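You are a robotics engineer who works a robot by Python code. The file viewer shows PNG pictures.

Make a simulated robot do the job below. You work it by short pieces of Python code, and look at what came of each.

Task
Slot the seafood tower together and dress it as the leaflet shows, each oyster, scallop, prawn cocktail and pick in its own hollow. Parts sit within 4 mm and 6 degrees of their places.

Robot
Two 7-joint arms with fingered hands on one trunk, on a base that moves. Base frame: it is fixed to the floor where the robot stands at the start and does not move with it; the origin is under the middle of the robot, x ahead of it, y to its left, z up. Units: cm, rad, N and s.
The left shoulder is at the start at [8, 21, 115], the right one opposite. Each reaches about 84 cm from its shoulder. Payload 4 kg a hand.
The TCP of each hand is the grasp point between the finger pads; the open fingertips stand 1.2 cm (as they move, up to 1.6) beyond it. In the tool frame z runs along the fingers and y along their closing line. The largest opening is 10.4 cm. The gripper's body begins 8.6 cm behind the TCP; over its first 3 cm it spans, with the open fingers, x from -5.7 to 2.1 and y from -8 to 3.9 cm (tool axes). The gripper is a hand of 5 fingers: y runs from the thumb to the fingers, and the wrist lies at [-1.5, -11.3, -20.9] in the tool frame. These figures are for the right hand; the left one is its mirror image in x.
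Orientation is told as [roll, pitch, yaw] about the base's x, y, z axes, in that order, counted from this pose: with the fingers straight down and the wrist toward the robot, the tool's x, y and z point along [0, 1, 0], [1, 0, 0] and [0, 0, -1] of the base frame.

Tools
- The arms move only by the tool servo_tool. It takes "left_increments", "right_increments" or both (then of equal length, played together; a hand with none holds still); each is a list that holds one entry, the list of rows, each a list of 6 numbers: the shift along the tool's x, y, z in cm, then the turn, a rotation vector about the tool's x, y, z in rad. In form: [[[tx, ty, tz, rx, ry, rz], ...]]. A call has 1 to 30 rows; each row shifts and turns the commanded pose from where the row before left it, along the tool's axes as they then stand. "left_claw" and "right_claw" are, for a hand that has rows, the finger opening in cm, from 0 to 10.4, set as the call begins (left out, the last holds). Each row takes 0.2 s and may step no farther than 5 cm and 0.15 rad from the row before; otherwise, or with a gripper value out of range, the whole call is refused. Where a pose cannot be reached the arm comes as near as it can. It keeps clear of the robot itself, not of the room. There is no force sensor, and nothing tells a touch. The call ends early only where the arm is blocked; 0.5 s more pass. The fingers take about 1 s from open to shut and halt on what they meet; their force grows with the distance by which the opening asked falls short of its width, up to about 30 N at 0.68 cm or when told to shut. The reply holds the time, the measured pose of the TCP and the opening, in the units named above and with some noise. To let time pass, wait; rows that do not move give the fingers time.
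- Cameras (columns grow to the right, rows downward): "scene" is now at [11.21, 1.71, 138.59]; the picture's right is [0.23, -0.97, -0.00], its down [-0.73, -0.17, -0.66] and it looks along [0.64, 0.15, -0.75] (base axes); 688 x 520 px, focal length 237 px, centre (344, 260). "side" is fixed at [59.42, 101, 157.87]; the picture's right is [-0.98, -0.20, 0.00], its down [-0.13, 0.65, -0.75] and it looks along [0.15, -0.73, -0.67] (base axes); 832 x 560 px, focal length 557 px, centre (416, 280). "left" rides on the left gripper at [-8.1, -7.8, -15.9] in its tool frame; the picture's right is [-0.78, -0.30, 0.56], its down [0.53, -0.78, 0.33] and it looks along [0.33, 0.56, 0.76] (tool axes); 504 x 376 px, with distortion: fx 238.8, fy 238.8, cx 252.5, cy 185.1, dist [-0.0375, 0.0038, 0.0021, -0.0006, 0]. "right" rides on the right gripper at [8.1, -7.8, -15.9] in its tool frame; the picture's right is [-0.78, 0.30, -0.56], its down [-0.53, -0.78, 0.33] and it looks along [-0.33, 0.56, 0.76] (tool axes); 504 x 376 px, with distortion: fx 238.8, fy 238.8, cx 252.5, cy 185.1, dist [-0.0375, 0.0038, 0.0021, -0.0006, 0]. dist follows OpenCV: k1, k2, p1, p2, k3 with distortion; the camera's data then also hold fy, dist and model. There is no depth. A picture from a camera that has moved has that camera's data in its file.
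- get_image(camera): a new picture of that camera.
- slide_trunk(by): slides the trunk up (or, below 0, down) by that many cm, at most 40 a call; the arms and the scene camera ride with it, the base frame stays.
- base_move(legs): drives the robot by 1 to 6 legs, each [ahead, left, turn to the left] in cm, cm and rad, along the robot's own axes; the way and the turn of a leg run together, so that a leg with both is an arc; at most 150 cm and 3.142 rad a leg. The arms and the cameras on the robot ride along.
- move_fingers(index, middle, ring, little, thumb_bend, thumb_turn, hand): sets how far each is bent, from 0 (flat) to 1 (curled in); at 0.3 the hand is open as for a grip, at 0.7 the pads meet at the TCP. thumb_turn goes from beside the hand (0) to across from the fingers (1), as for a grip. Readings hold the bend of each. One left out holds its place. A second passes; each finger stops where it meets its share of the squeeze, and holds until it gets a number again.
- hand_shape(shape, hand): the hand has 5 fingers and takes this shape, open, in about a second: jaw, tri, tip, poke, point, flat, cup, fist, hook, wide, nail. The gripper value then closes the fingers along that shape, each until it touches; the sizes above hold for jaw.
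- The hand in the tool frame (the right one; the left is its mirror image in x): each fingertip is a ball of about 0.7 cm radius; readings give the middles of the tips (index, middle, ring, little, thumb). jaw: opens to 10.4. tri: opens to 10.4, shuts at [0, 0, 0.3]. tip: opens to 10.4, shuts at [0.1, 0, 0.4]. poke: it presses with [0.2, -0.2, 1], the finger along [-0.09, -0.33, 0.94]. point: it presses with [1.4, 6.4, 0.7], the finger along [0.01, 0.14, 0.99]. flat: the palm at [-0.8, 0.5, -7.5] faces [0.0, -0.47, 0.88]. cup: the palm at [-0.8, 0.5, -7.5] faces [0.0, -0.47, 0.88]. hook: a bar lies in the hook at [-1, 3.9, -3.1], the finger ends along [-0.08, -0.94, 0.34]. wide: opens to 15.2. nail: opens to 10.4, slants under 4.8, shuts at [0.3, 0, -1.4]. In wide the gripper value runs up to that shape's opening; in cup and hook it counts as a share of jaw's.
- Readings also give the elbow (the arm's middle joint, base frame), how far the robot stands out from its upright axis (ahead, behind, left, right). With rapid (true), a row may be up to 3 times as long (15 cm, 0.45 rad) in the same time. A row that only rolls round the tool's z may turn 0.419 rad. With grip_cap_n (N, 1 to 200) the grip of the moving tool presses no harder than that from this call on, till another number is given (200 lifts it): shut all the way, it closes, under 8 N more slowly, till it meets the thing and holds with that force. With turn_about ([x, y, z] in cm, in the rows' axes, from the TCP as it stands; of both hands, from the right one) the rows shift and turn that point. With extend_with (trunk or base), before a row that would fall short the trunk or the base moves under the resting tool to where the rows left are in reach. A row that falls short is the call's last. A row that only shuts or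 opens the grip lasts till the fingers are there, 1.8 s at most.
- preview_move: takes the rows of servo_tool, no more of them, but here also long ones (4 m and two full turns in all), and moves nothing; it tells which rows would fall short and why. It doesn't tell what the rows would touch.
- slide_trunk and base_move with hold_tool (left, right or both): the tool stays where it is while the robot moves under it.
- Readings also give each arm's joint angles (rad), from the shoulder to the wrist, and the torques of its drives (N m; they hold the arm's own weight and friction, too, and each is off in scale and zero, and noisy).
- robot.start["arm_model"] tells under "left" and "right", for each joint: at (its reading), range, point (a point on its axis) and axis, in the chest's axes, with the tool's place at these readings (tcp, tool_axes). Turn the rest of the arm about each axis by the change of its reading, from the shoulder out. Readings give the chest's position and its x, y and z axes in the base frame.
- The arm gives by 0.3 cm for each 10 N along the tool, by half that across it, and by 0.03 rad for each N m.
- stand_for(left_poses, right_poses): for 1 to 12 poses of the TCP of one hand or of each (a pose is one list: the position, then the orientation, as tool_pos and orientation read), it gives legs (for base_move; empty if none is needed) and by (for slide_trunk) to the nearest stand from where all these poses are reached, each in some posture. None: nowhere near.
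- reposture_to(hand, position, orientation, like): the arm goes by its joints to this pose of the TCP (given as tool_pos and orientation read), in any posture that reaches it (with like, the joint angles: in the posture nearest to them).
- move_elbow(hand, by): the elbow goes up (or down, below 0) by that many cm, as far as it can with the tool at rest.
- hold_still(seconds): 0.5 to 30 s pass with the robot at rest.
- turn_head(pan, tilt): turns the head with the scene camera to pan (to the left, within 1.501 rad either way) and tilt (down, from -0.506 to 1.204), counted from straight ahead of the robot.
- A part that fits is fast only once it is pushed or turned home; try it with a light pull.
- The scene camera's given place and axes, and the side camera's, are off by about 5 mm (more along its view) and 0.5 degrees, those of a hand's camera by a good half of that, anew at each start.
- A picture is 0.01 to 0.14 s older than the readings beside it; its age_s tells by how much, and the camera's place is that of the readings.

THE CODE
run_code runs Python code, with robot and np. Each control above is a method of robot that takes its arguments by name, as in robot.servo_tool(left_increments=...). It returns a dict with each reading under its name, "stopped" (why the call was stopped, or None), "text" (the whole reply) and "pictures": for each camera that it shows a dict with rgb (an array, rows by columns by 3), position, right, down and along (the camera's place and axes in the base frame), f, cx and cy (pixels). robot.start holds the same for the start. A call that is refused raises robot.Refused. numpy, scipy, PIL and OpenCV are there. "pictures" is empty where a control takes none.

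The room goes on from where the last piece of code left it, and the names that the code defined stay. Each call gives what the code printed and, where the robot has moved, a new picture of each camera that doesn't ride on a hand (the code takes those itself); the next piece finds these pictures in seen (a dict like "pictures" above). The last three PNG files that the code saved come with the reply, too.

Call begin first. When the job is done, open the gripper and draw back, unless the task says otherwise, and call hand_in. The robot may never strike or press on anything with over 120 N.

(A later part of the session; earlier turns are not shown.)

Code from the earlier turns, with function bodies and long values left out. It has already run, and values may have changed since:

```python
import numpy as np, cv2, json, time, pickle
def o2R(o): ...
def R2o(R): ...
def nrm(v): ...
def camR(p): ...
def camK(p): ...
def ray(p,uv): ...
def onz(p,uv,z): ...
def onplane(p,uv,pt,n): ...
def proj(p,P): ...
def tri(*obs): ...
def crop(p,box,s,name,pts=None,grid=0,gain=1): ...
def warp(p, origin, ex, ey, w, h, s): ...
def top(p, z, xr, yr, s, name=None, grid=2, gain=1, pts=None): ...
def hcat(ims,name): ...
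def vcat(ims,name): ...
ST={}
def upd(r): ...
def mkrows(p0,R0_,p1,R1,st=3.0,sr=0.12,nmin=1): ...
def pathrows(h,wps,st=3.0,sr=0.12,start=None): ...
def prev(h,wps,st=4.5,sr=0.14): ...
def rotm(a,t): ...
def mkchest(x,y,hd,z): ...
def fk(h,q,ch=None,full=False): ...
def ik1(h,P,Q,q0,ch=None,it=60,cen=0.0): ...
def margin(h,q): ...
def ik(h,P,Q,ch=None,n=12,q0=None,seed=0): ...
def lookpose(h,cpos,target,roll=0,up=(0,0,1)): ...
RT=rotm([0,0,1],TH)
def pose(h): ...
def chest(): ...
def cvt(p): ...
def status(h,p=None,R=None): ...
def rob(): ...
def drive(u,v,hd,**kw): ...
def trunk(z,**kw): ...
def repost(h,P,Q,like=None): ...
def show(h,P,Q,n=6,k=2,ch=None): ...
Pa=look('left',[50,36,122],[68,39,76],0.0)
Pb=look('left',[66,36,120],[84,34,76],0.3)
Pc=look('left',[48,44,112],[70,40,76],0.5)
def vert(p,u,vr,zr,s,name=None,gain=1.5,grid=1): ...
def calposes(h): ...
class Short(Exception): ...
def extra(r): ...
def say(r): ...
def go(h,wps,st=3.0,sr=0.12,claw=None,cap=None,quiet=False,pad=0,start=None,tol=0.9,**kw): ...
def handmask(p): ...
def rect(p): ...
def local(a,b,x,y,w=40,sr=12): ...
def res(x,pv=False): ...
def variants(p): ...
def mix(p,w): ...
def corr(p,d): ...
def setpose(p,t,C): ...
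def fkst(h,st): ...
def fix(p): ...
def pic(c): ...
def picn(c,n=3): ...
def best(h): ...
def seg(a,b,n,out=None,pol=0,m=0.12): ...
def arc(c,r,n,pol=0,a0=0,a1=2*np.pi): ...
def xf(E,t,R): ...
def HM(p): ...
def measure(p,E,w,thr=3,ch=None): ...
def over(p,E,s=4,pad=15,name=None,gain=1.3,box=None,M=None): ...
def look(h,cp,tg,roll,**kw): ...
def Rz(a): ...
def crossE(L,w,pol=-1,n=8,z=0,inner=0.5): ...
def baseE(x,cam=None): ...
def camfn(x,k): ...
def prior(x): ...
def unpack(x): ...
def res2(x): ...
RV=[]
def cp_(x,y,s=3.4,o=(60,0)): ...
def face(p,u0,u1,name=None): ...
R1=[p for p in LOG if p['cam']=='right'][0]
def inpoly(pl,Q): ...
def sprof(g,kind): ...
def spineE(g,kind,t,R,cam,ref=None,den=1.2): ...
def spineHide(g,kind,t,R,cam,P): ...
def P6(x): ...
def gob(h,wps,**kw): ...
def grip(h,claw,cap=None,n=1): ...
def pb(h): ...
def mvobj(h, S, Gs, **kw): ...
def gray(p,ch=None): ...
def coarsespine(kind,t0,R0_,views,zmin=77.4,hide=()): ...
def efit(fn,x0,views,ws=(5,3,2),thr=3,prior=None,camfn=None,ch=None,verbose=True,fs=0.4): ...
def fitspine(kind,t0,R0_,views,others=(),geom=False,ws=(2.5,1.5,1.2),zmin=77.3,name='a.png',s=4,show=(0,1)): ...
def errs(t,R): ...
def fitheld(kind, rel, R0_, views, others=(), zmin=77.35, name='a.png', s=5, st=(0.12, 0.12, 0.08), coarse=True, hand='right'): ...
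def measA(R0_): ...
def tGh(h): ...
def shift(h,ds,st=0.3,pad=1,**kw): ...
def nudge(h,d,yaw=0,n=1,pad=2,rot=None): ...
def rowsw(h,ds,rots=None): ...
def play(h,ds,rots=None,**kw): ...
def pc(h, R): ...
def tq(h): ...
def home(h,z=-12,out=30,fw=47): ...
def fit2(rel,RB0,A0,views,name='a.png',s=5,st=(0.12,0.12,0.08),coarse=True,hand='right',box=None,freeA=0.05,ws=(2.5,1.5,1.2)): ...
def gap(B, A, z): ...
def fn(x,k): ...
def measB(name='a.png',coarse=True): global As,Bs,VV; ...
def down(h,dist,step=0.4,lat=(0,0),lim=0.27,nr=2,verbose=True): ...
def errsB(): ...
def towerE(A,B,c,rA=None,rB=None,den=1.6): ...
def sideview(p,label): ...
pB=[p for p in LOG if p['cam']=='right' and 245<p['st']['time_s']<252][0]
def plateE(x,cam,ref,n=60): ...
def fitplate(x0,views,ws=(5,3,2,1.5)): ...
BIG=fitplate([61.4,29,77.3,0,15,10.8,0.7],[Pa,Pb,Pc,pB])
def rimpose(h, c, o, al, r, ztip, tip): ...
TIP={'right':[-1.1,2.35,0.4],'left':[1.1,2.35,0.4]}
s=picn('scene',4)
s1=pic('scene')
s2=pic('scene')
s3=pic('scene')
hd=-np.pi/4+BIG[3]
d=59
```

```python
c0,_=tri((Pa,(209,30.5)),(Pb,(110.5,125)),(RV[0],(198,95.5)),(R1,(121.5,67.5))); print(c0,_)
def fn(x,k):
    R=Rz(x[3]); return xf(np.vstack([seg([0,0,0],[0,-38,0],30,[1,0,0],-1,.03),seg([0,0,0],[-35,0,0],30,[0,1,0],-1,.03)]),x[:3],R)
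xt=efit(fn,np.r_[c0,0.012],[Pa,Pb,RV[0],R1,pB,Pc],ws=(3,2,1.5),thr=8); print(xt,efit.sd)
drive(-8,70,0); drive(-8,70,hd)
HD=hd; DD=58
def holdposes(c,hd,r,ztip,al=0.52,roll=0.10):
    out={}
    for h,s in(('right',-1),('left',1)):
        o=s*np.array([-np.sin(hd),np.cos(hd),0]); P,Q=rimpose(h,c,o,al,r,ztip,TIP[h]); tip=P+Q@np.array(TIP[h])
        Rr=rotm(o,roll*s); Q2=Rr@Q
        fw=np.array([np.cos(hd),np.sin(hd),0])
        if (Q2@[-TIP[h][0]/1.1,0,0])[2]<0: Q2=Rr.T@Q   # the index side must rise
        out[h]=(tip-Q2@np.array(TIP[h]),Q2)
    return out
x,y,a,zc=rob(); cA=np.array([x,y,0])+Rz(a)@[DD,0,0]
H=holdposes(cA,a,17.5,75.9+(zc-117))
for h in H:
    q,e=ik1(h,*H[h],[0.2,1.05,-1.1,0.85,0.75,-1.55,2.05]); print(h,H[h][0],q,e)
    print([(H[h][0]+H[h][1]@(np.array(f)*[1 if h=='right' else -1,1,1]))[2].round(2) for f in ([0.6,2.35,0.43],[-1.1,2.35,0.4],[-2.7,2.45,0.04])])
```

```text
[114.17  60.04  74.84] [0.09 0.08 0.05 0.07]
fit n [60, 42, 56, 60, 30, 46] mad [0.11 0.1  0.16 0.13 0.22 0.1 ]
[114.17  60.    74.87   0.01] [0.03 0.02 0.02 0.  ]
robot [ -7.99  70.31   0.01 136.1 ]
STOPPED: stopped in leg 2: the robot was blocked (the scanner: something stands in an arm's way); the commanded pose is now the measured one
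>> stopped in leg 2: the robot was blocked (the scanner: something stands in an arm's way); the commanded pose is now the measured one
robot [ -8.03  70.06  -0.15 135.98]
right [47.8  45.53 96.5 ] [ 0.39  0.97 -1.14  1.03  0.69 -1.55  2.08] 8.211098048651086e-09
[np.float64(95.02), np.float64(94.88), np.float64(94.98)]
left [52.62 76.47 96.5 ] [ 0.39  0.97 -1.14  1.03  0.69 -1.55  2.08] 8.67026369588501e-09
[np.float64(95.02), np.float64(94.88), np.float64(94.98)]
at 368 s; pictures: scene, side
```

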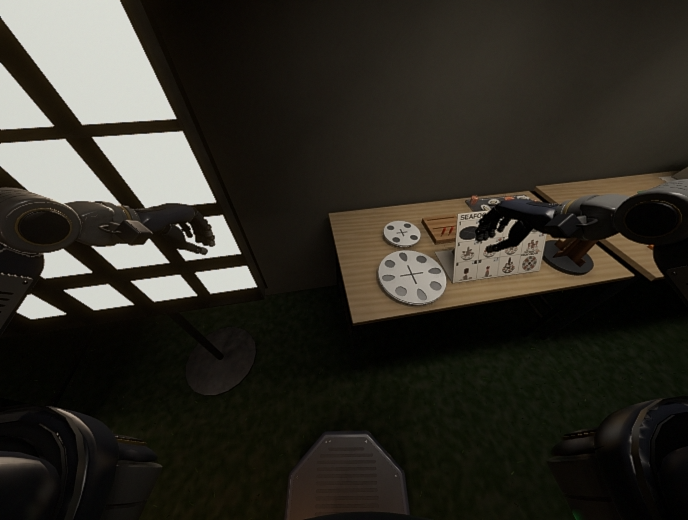

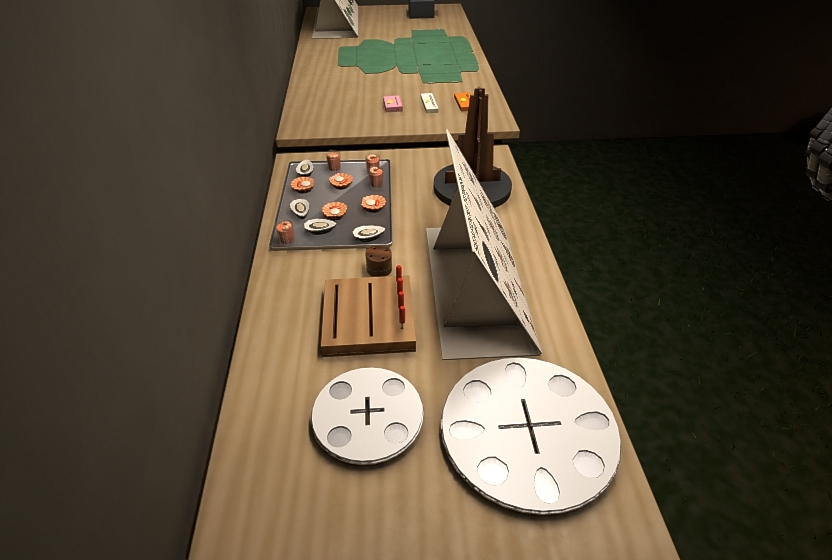

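```python
s4=picn('scene',2); status('left')
say(robot.turn_head(pan=1.2,tilt=0.35)); s5=picn('scene',2)
hcat([crop(s,None,1.2,None,gain=2.4,grid=40) for s in (s4,s5)],'a.png')
say(robot.turn_head(pan=0,tilt=0.85))
```

```text
left pos [ 43.03  92.58 123.87] ori [-0.097, -0.202, -0.454] open 0.42 q [ 1.46  1.34 -1.16  1.92  1.49 -1.18  0.12] elb [  8.61 118.23 128.37] t 368
at 371 s; pictures: scene, side, a.png
```

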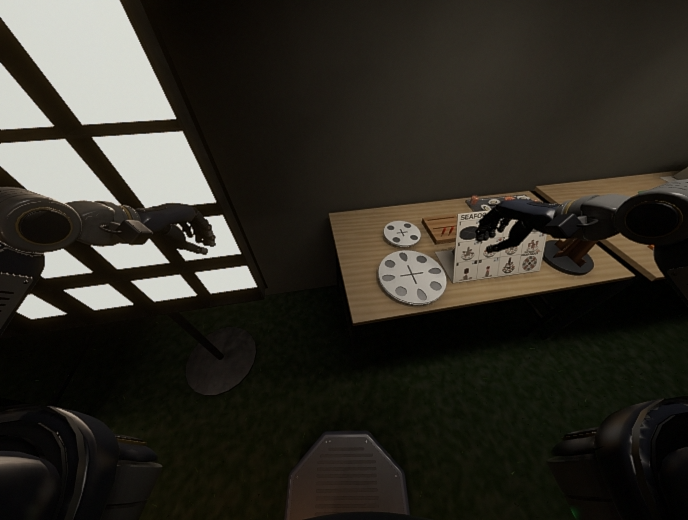

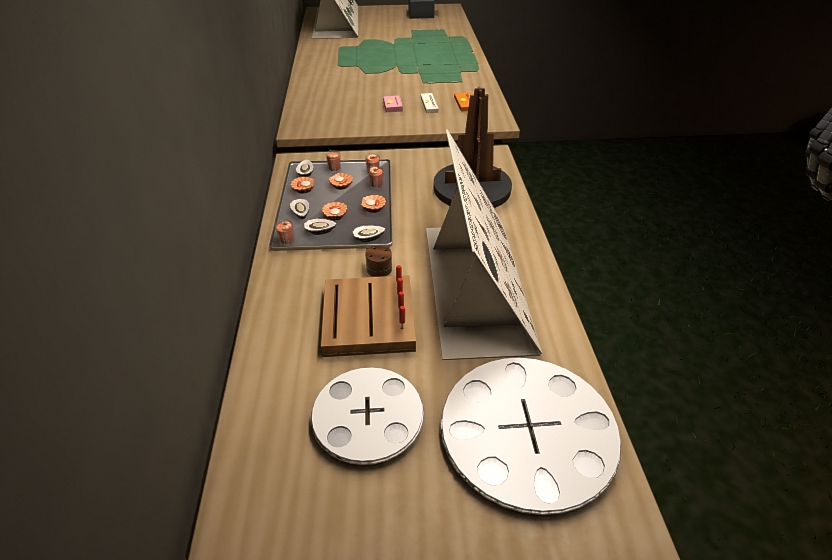

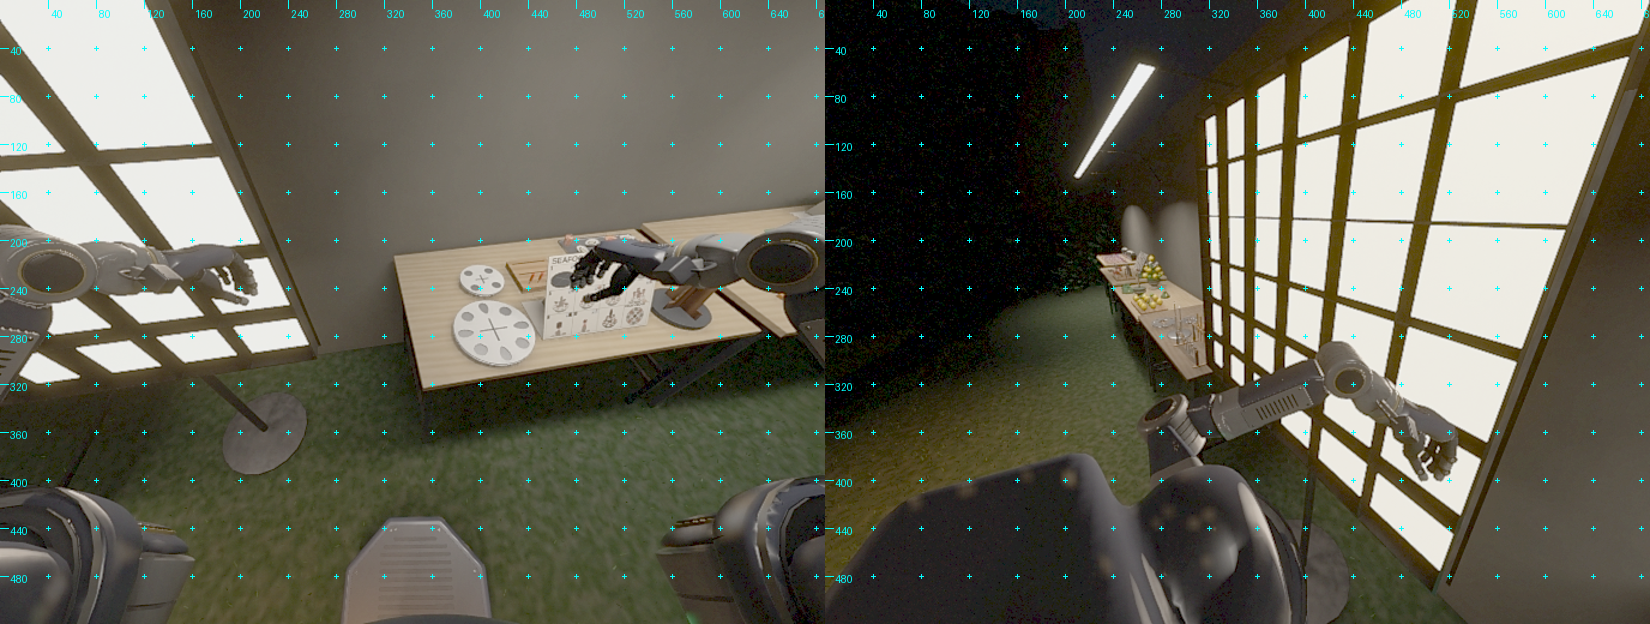

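```python
ims=[];SS=[]
for pan,tilt in ((1.5,0.0),(0.7,0.1),(-1.5,0.2),(-1.5,0.9)):
    say(robot.turn_head(pan=pan,tilt=tilt)); s=picn('scene',3); SS.append(s); ims.append(crop(s,None,1.15,None,gain=2.6,grid=40))
vcat([hcat(ims[:2],None),hcat(ims[2:],None)],'a.png')
say(robot.turn_head(pan=0,tilt=0.85)); print(ST['stands out'])
```

```text
[52.6, 27.0, 56.8, 57.0]
at 381 s; pictures: scene, side, a.png
```

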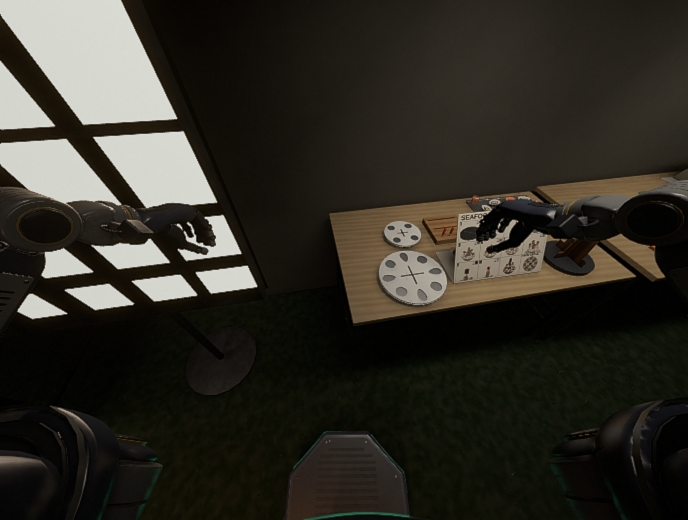

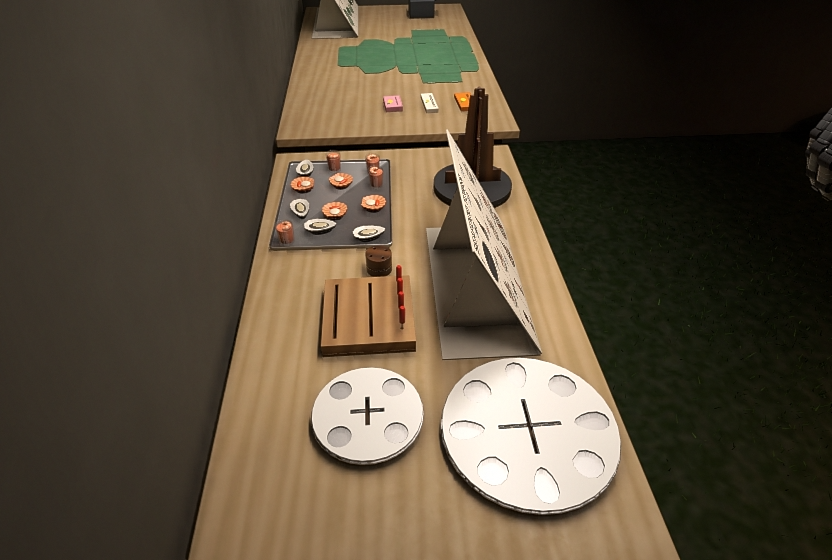

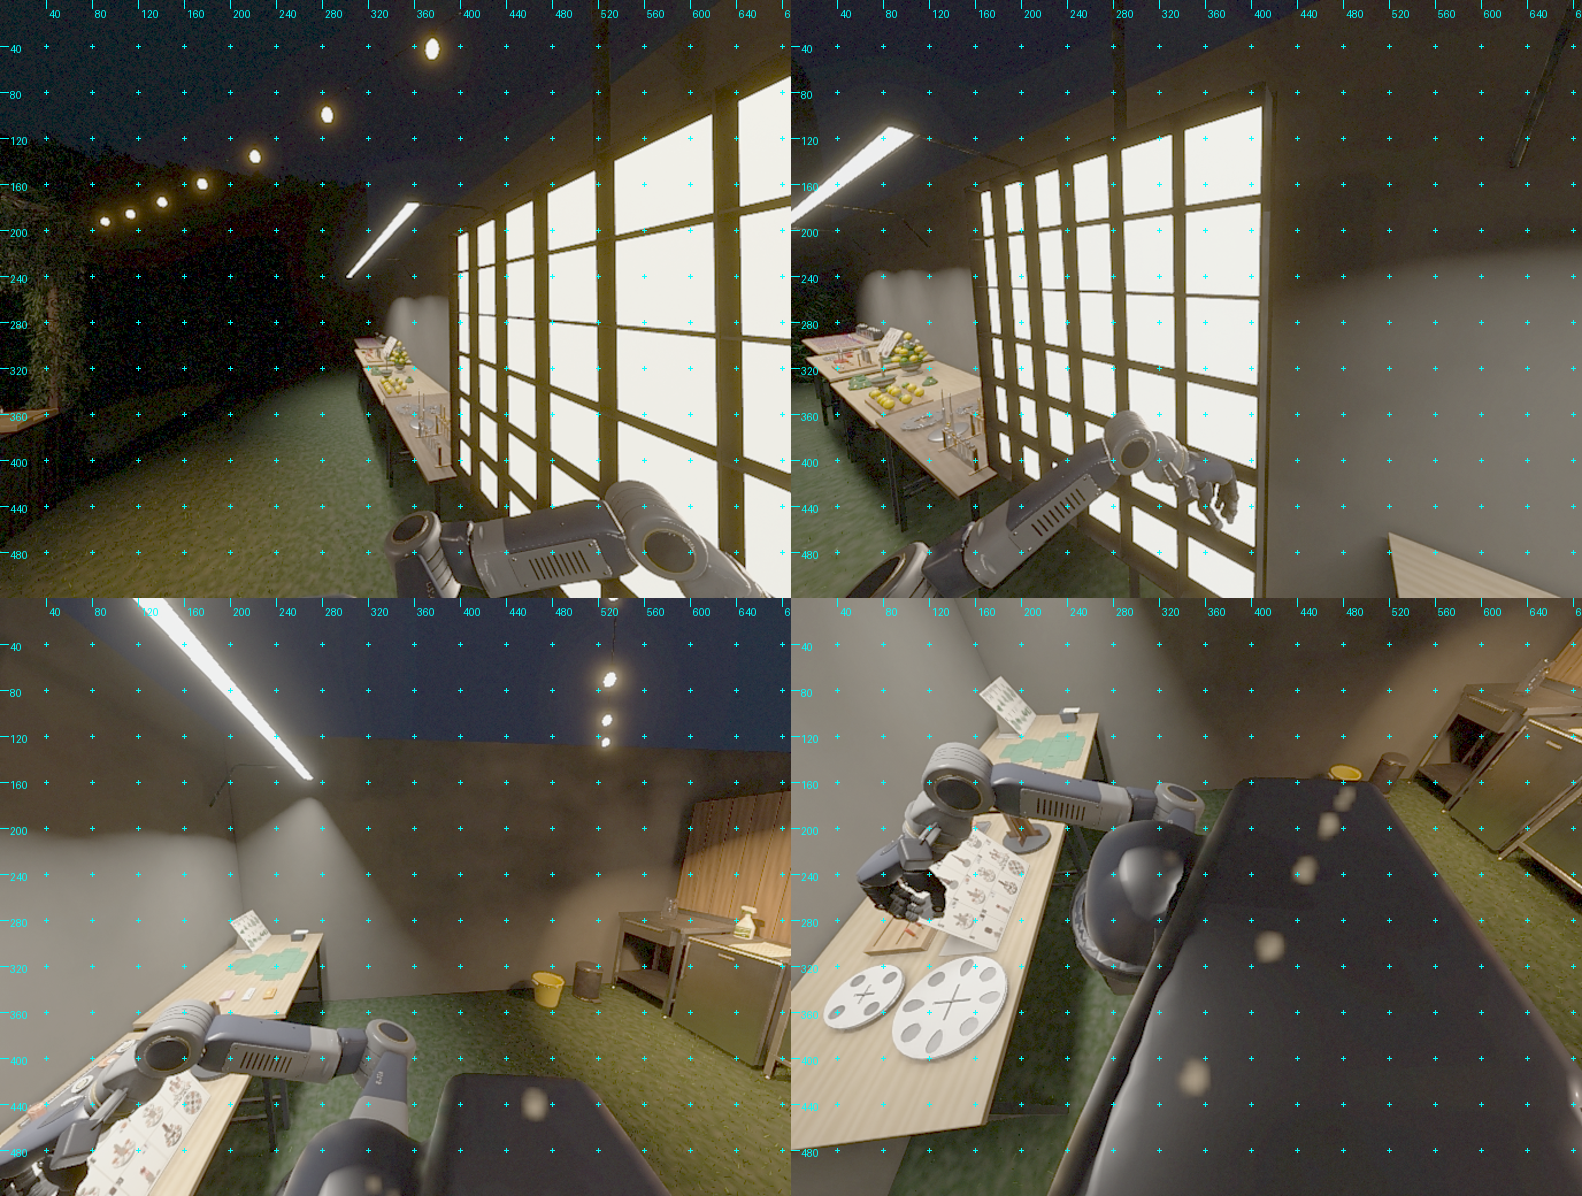

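```python
say(robot.hand_shape(shape='jaw',hand='left'))
grip('left',3.3,n=5); grip('right',3.3,n=5)
x,y,a,zc=rob(); cA=np.array([x,y,0])+Rz(a)@[DD,0,0]
H=holdposes(cA,a,17.5,75.9+(zc-117))
for h in H:
    q,e=ik1(h,*H[h],[0.3,1.05,-1.15,0.9,0.75,-1.55,2.05]); repost(h,*H[h],like=q)
for i in range(3):
    r=say(robot.base_move(legs=[[0.,0.,float((HD-rob()[2])/(3-i))]])); print(rob())
    if r['stopped']: break
```

```text
left open 3.22 tips [[-0.6, 2.28, 0.35], [1.09, 2.41, 0.4], [2.82, 2.3, -0.01], [4.32, 2.54, -1.17], [0.0, -2.47, 0.28]] bend [0.57, 0.57, 0.58, 0.57, 0.58, 1.0]
right open 3.39 tips [[0.55, 2.28, 0.37], [-1.14, 2.33, 0.31], [-2.65, 2.33, 0.08], [-4.33, 2.58, -1.19], [0.08, -2.4, 0.26]] bend [0.58, 0.58, 0.58, 0.57, 0.57, 1.0]
right pos [47.38 45.41 96.66] ori [0.118, 0.521, -1.669] open 3.41 err [-0.01 -0.05  0.08] 0.005 q [ 0.41  0.97 -1.16  1.06  0.7  -1.55  2.09] elb [ 15.96  33.4  118.3 ] t 390
STOPPED: stopped (left hand): the arm was blocked; the commanded pose is now the measured one
>> stopped (left hand): the arm was blocked; the commanded pose is now the measured one
left pos [ 43.12  90.47 124.88] ori [-0.185, -0.323, -0.237] open 3.08 err [-9.08 14.06 28.3 ] 1.754 q [ 1.45  1.23 -1.15  2.06  1.22 -1.13  0.44] elb [  9.01 117.22 125.29] t 391
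STOPPED: stopped in leg 1: the robot was blocked; the commanded pose is now the measured one
>> stopped in leg 1: the robot was blocked; the commanded pose is now the measured one
[ -8.67  70.31  -0.23 136.16]
at 393 s; pictures: scene, side
```

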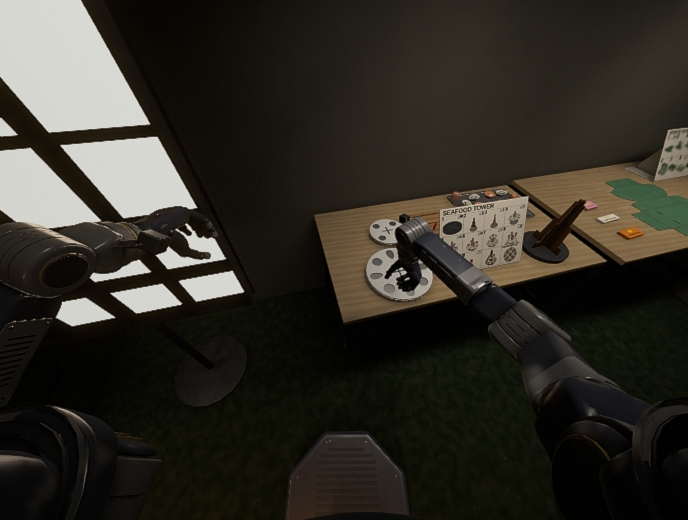

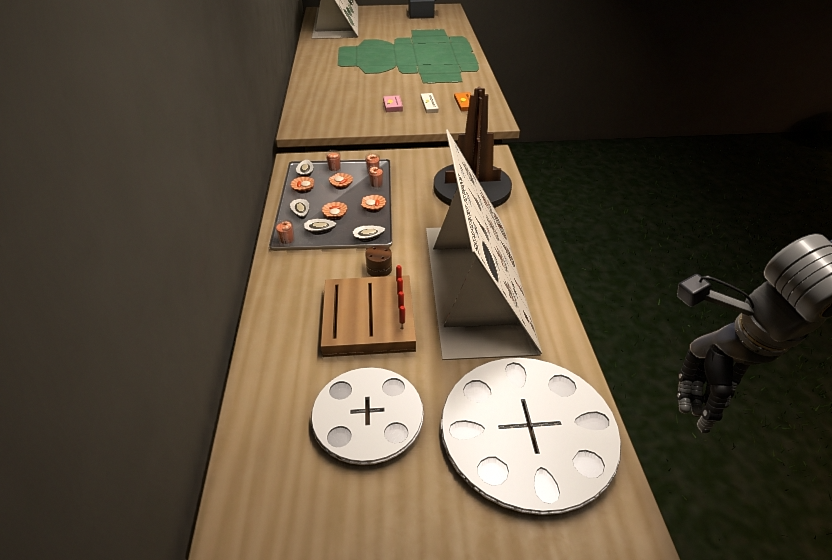

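```python
status('left'); print(tq('left'),ST['left_fingertips'],ST['left_bend'])
P_,Q_,pts,_=fk('left',ST['left_joint angles'],full=True); print(pts)
pl_=picn('left',4); pr=picn('right',4)
say(robot.turn_head(pan=0.8,tilt=0.55)); s=picn('scene',4)
crop(s,(100,80,560,440),3.2,'a.png',gain=3,grid=40)
hcat([crop(pl_,None,1.7,None,gain=2.8),crop(pr,None,1.7,None,gain=2.4)],'b.png')
print('pole',onz(s4,(222,357),0))
```

```text
left pos [ 43.34  88.12 125.14] ori [-0.208, -0.35, -0.222] open 3.07 q [ 1.52  1.19 -1.15  2.14  1.16 -1.14  0.52] elb [  9.93 115.9  124.43] t 393
[-2.49  8.76  6.41 -1.74 -1.31  3.05 -0.21] [[-0.64, 2.17, 0.38], [1.08, 2.36, 0.39], [2.59, 2.66, 0.1], [4.08, 2.53, -1.17], [0.02, -2.31, 0.34]] [0.58, 0.57, 0.56, 0.58, 0.59, 1.0]
[[  3.55  89.19 143.16]
 [  3.57  89.17 136.16]
 [  5.84  97.22 132.83]
 [  9.31 116.19 124.3 ]
 [ 14.04 109.39 129.54]
 [ 27.08  97.91 140.21]
 [ 32.53  95.49 136.54]]
pole [ 70.33 140.33   0.  ]
at 395 s; pictures: scene, side, a.png, b.png
```

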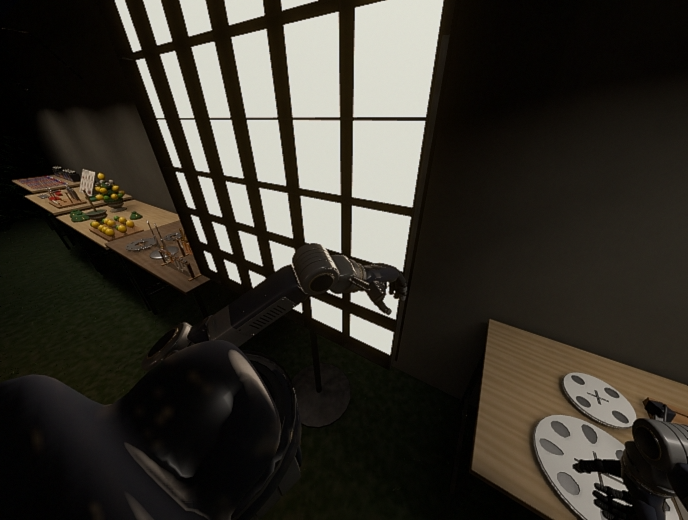

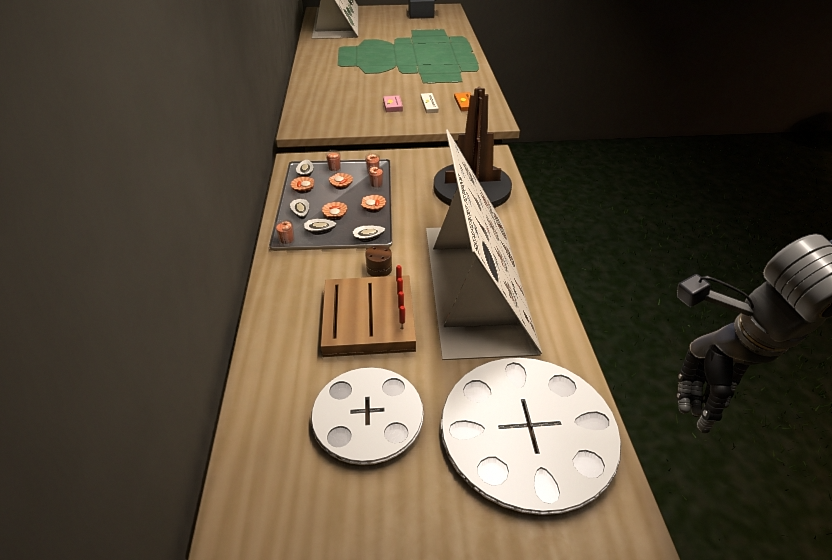

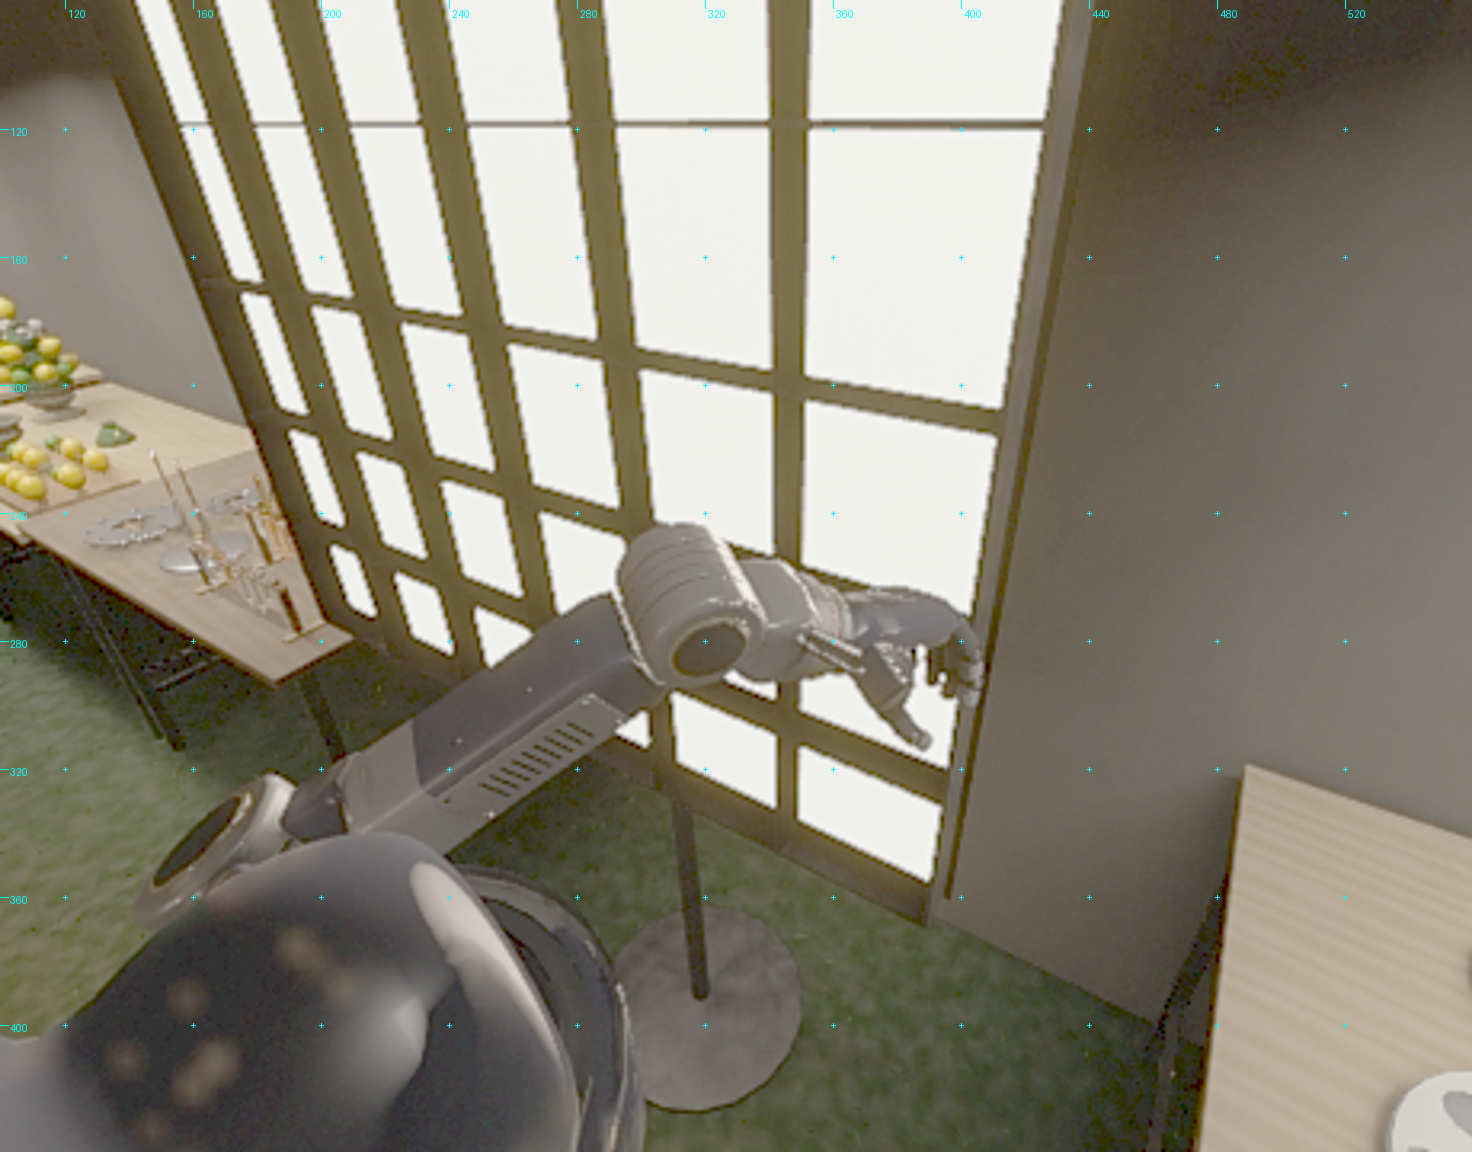

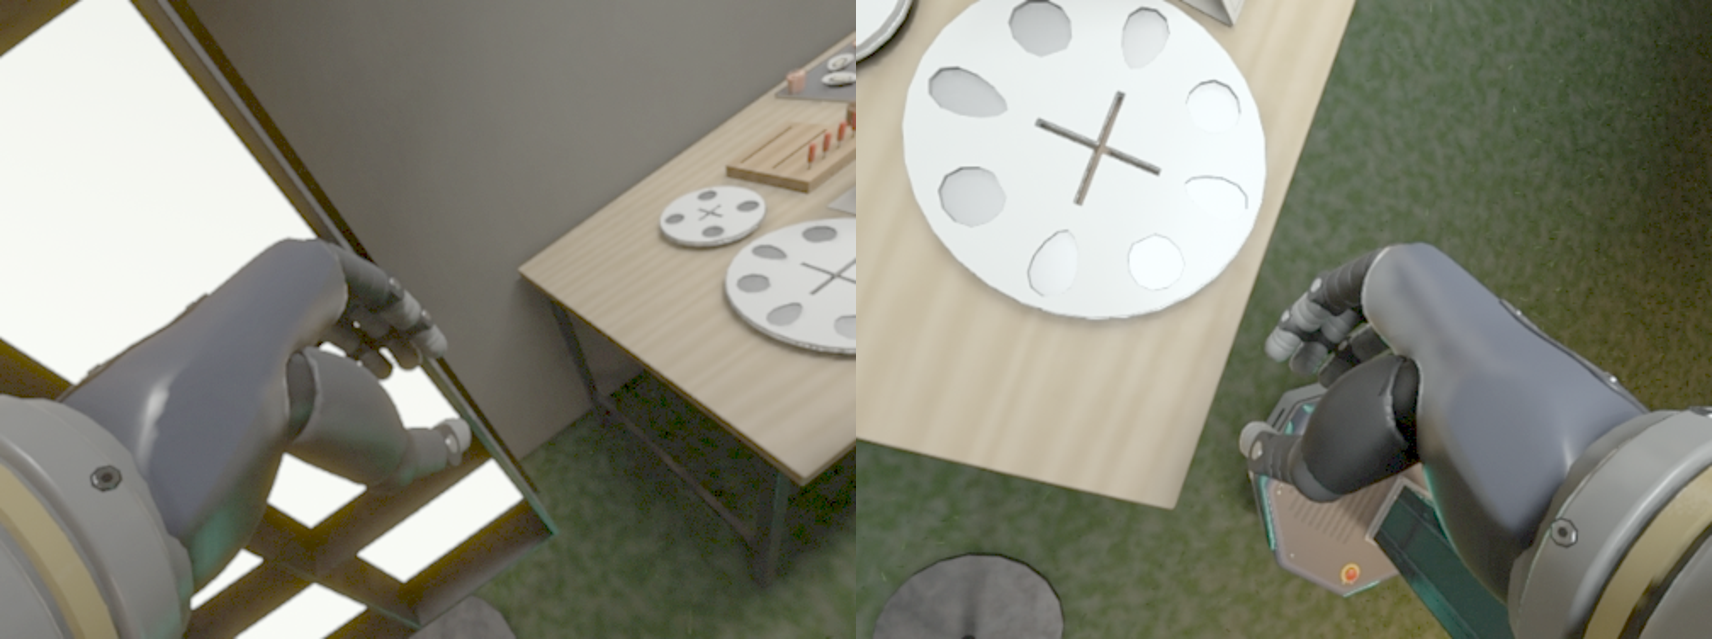

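```python
say(robot.base_move(legs=[[-15.,0.,0.]])); print(rob()); status('left'); print(tq('left'))
s6=picn('scene',3); pl2=picn('left',3)
hcat([crop(s6,(100,60,560,440),2.2,None,gain=3,grid=20),crop(pl2,None,1.7,None,gain=2.8,grid=40)],'a.png')
s7=s
```

```text
[-23.01  73.64  -0.23 136.2 ]
left pos [ 29.01  91.28 124.96] ori [-0.204, -0.334, -0.241] open 3.07 q [ 1.51  1.21 -1.14  2.12  1.19 -1.14  0.49] elb [ -4.75 119.42 124.7 ] t 397
[-0.42  8.57  5.28  0.13 -0.57  1.26 -0.01]
at 397 s; pictures: scene, side, a.png
```

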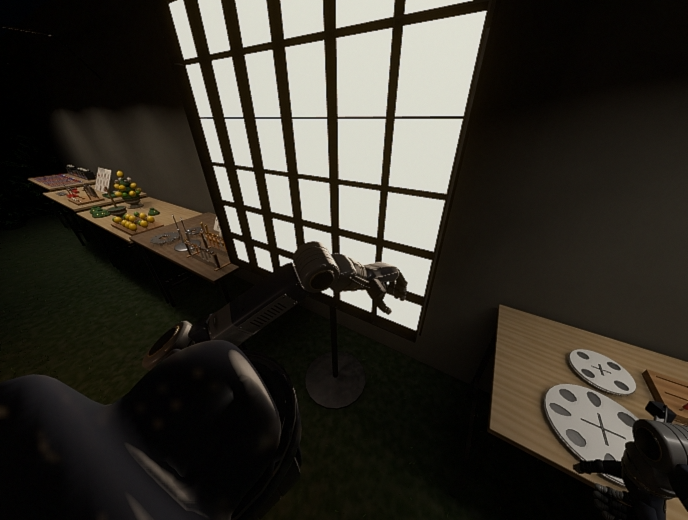

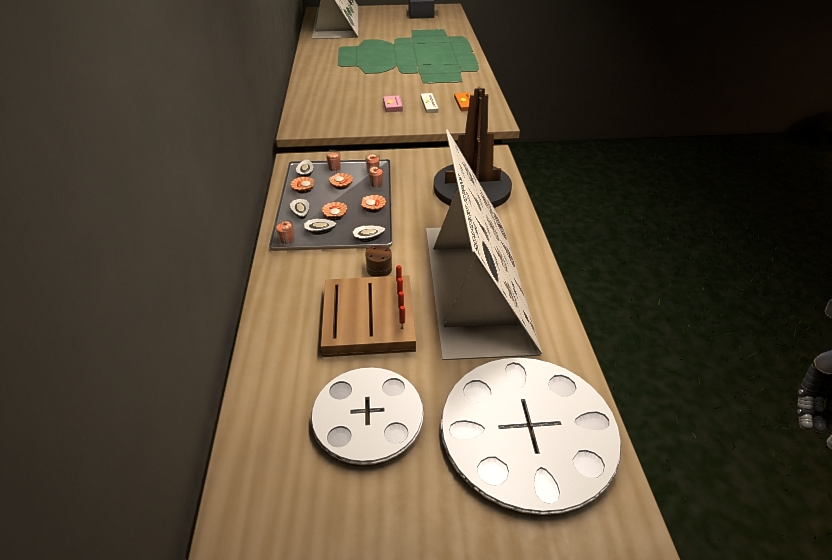

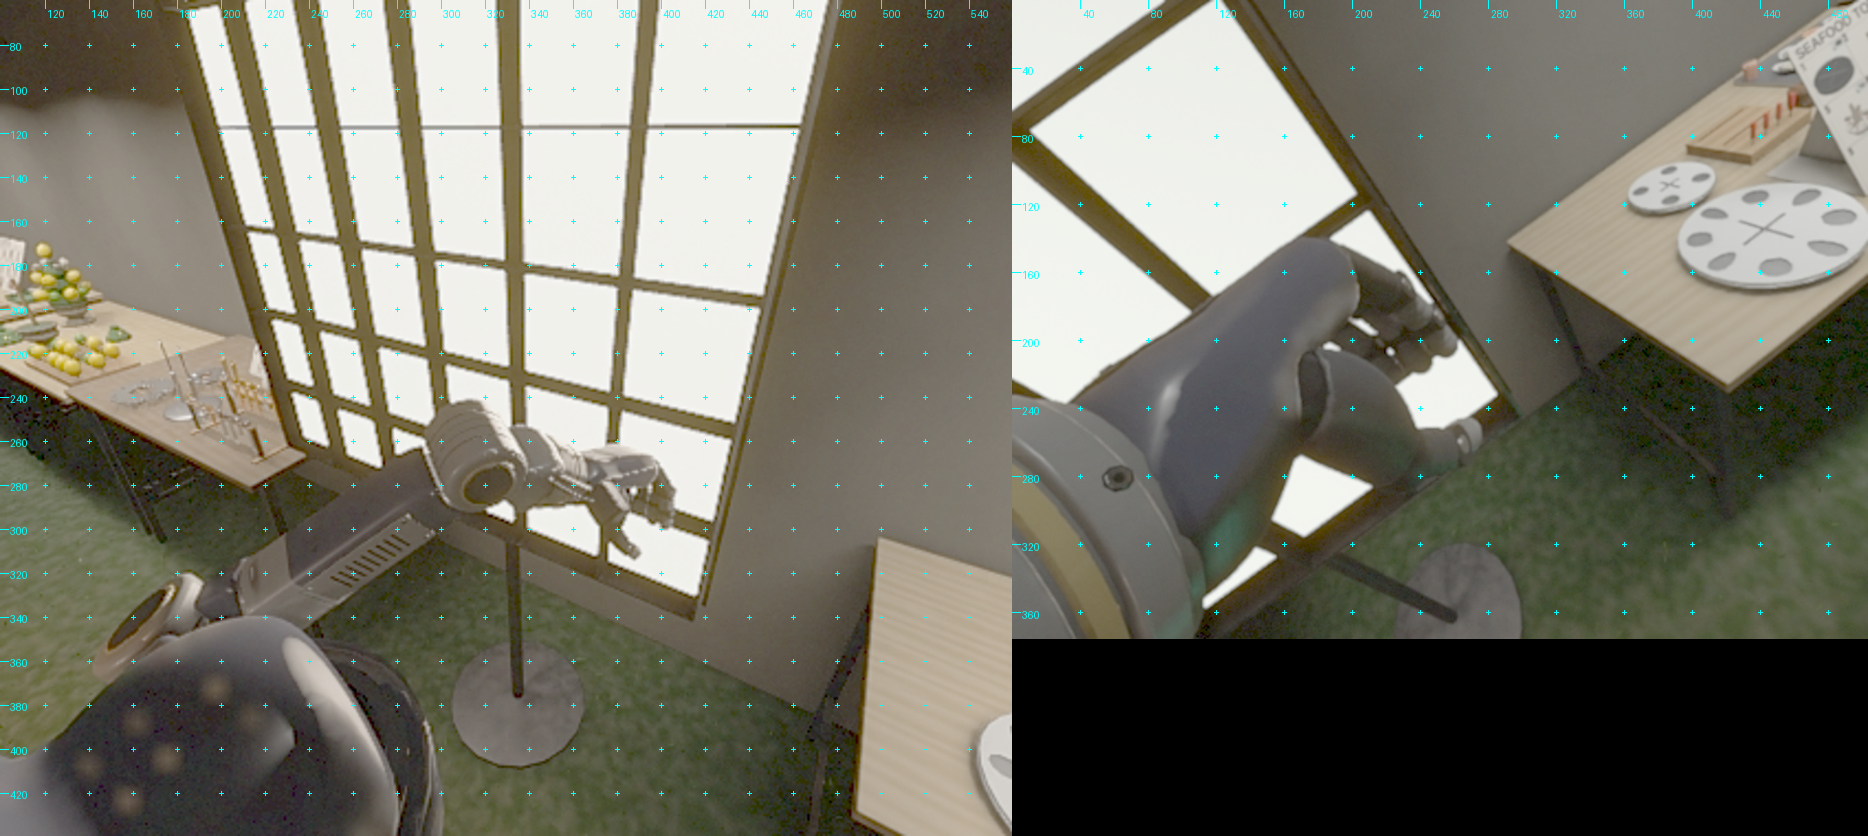

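```python
X,e=tri((s6,(415.5,341)),(s7,(389.5,368.5)),(pl_,(326.5,313.5)),(pl2,(298,247))); print(X,e)
Xb,e=tri((s6,(420,333)),(s7,(396,360))); print(Xb,e)
print(tri((s6,(463,117)),(s7,(426,118))),tri((s6,(199,117)),(s7,(156,118))))
hcat([over(p,np.array([X,X+[0,0,20],X+[0,0,40],X+[0,0,60]]),2.5,pad=40,gain=2.8) for p in (s4,s5,s6)],'a.png')
say(robot.turn_head(pan=0,tilt=0.85))
```

```text
[48.38 88.11 93.47] [0.62 0.46 0.39 0.73]
[51.18 86.98 95.68] [0.19 0.19]
(array([ 49.32,  88.29, 161.93]), array([0.07, 0.07])) (array([ 51.06, 189.53, 162.02]), array([0.02, 0.02]))
at 398 s; pictures: scene, side, a.png
```

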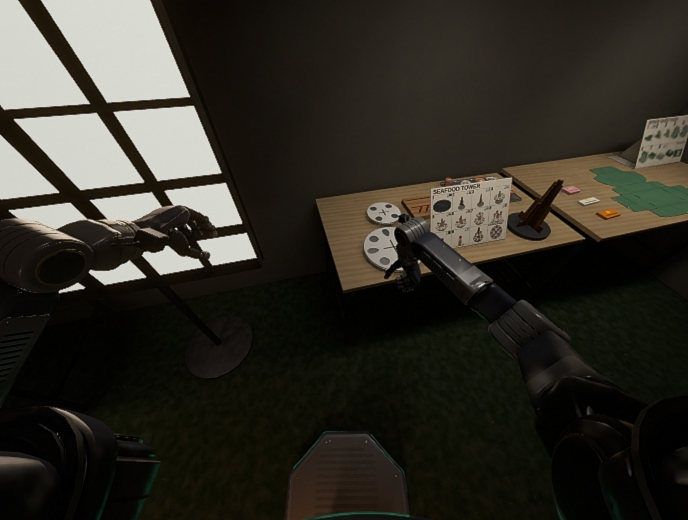

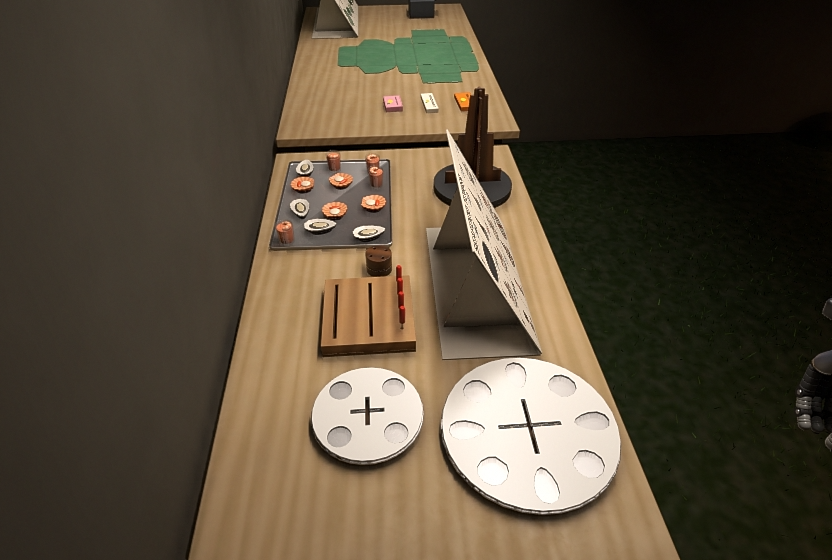

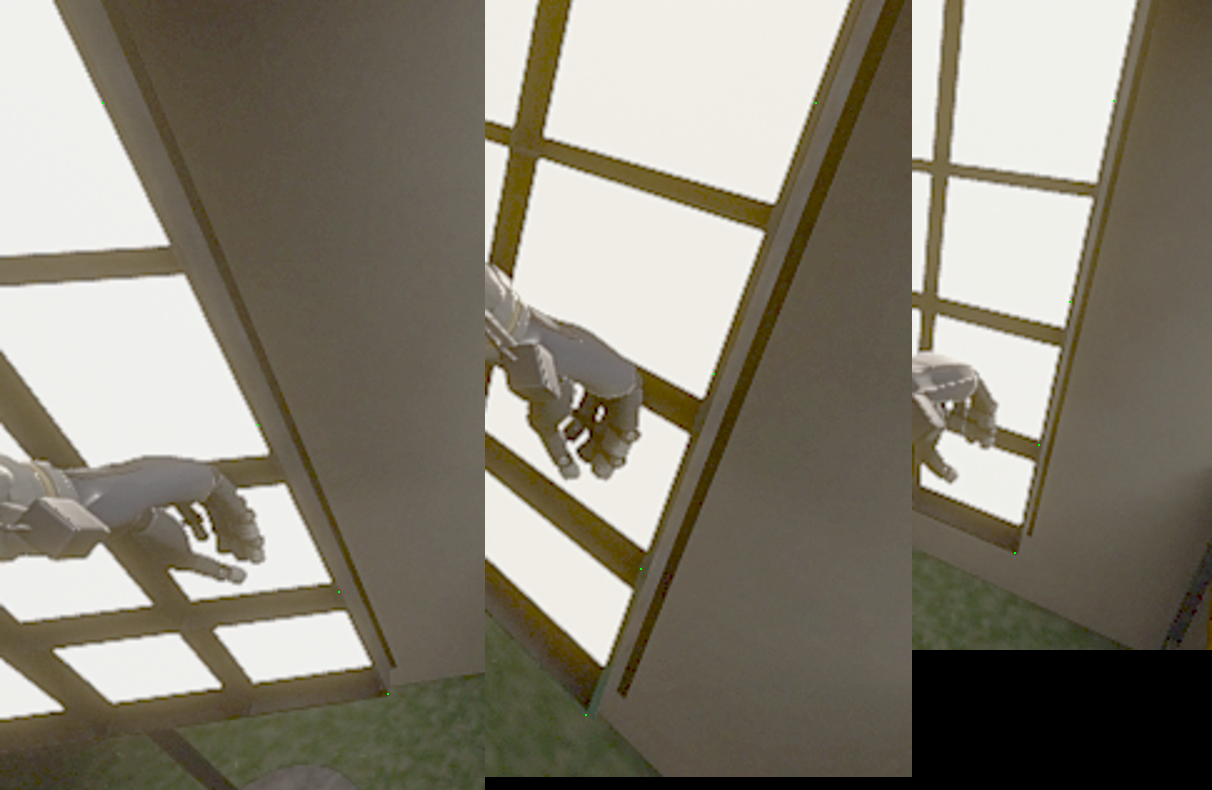

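```python
GA=-np.pi/4+BIG[3]
HP=holdposes(BIG,GA,14.6,75.75); qh=np.array([0.3,1.05,-1.15,0.9,0.75,-1.55,2.05])
for ur,vr,hd in ((16,56,-0.55),(16,50,-0.45),(18,46,-0.4),(20,42,-0.3),(18,56,-0.5),(20,52,-0.5)):
  for zc in (120,):
    ch=mkchest(ur,vr,hd,zc); print((ur,vr,hd,zc),'L shoulder out',ch[0]+ch[1]@[8,30,0])
    for h in HP:
        q,e=ik1(h,*HP[h],qh,ch); print('   ',h,q,round(e,2),'m %.2f'%margin(h,q),'elb',fk(h,q,ch,True)[2][3])
```

```text
(16, 56, -0.55, 120) L shoulder out [ 38.5   77.39 120.  ]
    right [ 0.47  0.78 -1.26  1.33  0.58 -1.65  2.5 ] 0.0 m 0.36 elb [20.88 15.64 98.27]
    left [ 0.41  0.92 -1.24  1.08  0.7  -1.46  1.94] 0.0 m 0.54 elb [ 57.08  68.59 101.27]
(16, 50, -0.45, 120) L shoulder out [ 36.25  73.53 120.  ]
    right [ 0.54  0.68 -1.31  1.48  0.51 -1.73  2.65] 0.0 m 0.28 elb [22.38 11.29 96.46]
    left [ 0.46  0.89 -1.27  1.15  0.69 -1.47  1.87] 0.0 m 0.54 elb [ 55.14  67.69 100.77]
(18, 46, -0.4, 120) L shoulder out [ 37.05  70.52 120.  ]
    right [ 0.63  0.59 -1.39  1.62  0.44 -1.8   2.74] 0.0 m 0.21 elb [23.76  8.79 94.89]
    left [ 0.55  0.84 -1.32  1.28  0.66 -1.5   1.86] 0.0 m 0.51 elb [54.92 67.55 99.72]
(20, 42, -0.3, 120) L shoulder out [ 36.51  68.3  120.  ]
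    right [ 0.82  0.45 -1.52  1.77  0.33 -1.86  2.81] 0.0 m 0.14 elb [25.13  7.16 93.06]
    left [ 0.55  0.82 -1.36  1.35  0.65 -1.51  1.83] 0.0 m 0.50 elb [54.16 67.12 99.3 ]
(18, 56, -0.5, 120) L shoulder out [ 39.4   78.49 120.  ]
    right [ 0.64  0.71 -1.31  1.46  0.53 -1.69  2.49] 0.0 m 0.31 elb [21.   15.82 96.93]
    left [ 0.34  0.91 -1.25  1.1   0.69 -1.48  1.98] 0.0 m 0.53 elb [ 58.22  69.04 101.14]
(20, 52, -0.5, 120) L shoulder out [ 41.4   74.49 120.  ]
    right [ 0.66  0.63 -1.38  1.58  0.47 -1.75  2.58] 0.0 m 0.26 elb [21.87 13.2  95.65]
    left [ 0.52  0.83 -1.31  1.3   0.64 -1.53  1.99] 0.0 m 0.47 elb [58.65 69.16 99.39]
at 398 s; pictures: none, as the robot has not moved
```

```python
def drv(u,v,hd,**kw):
    x,y,a,z=rob(); d=np.array([u-x,v-y]); c,s=np.cos(a),np.sin(a); legs=[]
    if np.linalg.norm(d)>0.3: legs.append([float(c*d[0]+s*d[1]),float(-s*d[0]+c*d[1]),0.])
    if abs(hd-a)>0.008: legs.append([0.,0.,float(hd-a)])
    if legs:
        r=say(robot.base_move(legs=legs,**kw))
        if r['stopped']: print(rob()); raise Short('base stopped')
    print('robot',rob())
drive=drv
def repost(h,P,Q,like=None):
    a=dict(hand=h,position=[float(x) for x in RT@np.array(P,float)],orientation=[float(x) for x in R2o(RT@Q)])
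    if like is not None: a['like']=[float(x) for x in like]
    r=say(robot.reposture_to(**a)); status(h,np.array(P,float),Q)
    if r['stopped']: raise Short('reposture stopped')
drive(-20,55,-0.55)
HP=holdposes(BIG,GA,17.0,75.75); x,y,a,zc=rob(); off=np.array([x-16,y-55,zc-122])
for h in ('left','right'):
    P,Q=HP[h]; q,e=ik1(h,P+off,Q,[0.45,0.9,-1.25,1.1,0.65,-1.55,2.1]); repost(h,P+off,Q,like=q)
```

```text
robot [-20.33  54.32  -0.56 136.22]
left pos [36.45 38.83 91.66] ori [-0.111, 0.518, 0.75] open 3.05 err [-0.04  0.01  0.07] 0.007 q [ 0.49  0.86 -1.19  1.07  0.63 -1.44  1.85] elb [ 19.56  68.34 116.02] t 404
right pos [15.31 17.07 91.66] ori [0.113, 0.517, -2.287] open 3.41 err [-0.04 -0.03  0.07] 0.002 q [ 0.51  0.68 -1.22  1.36  0.47 -1.64  2.44] elb [-17.8   15.56 112.35] t 406
at 406 s; pictures: scene, side
```

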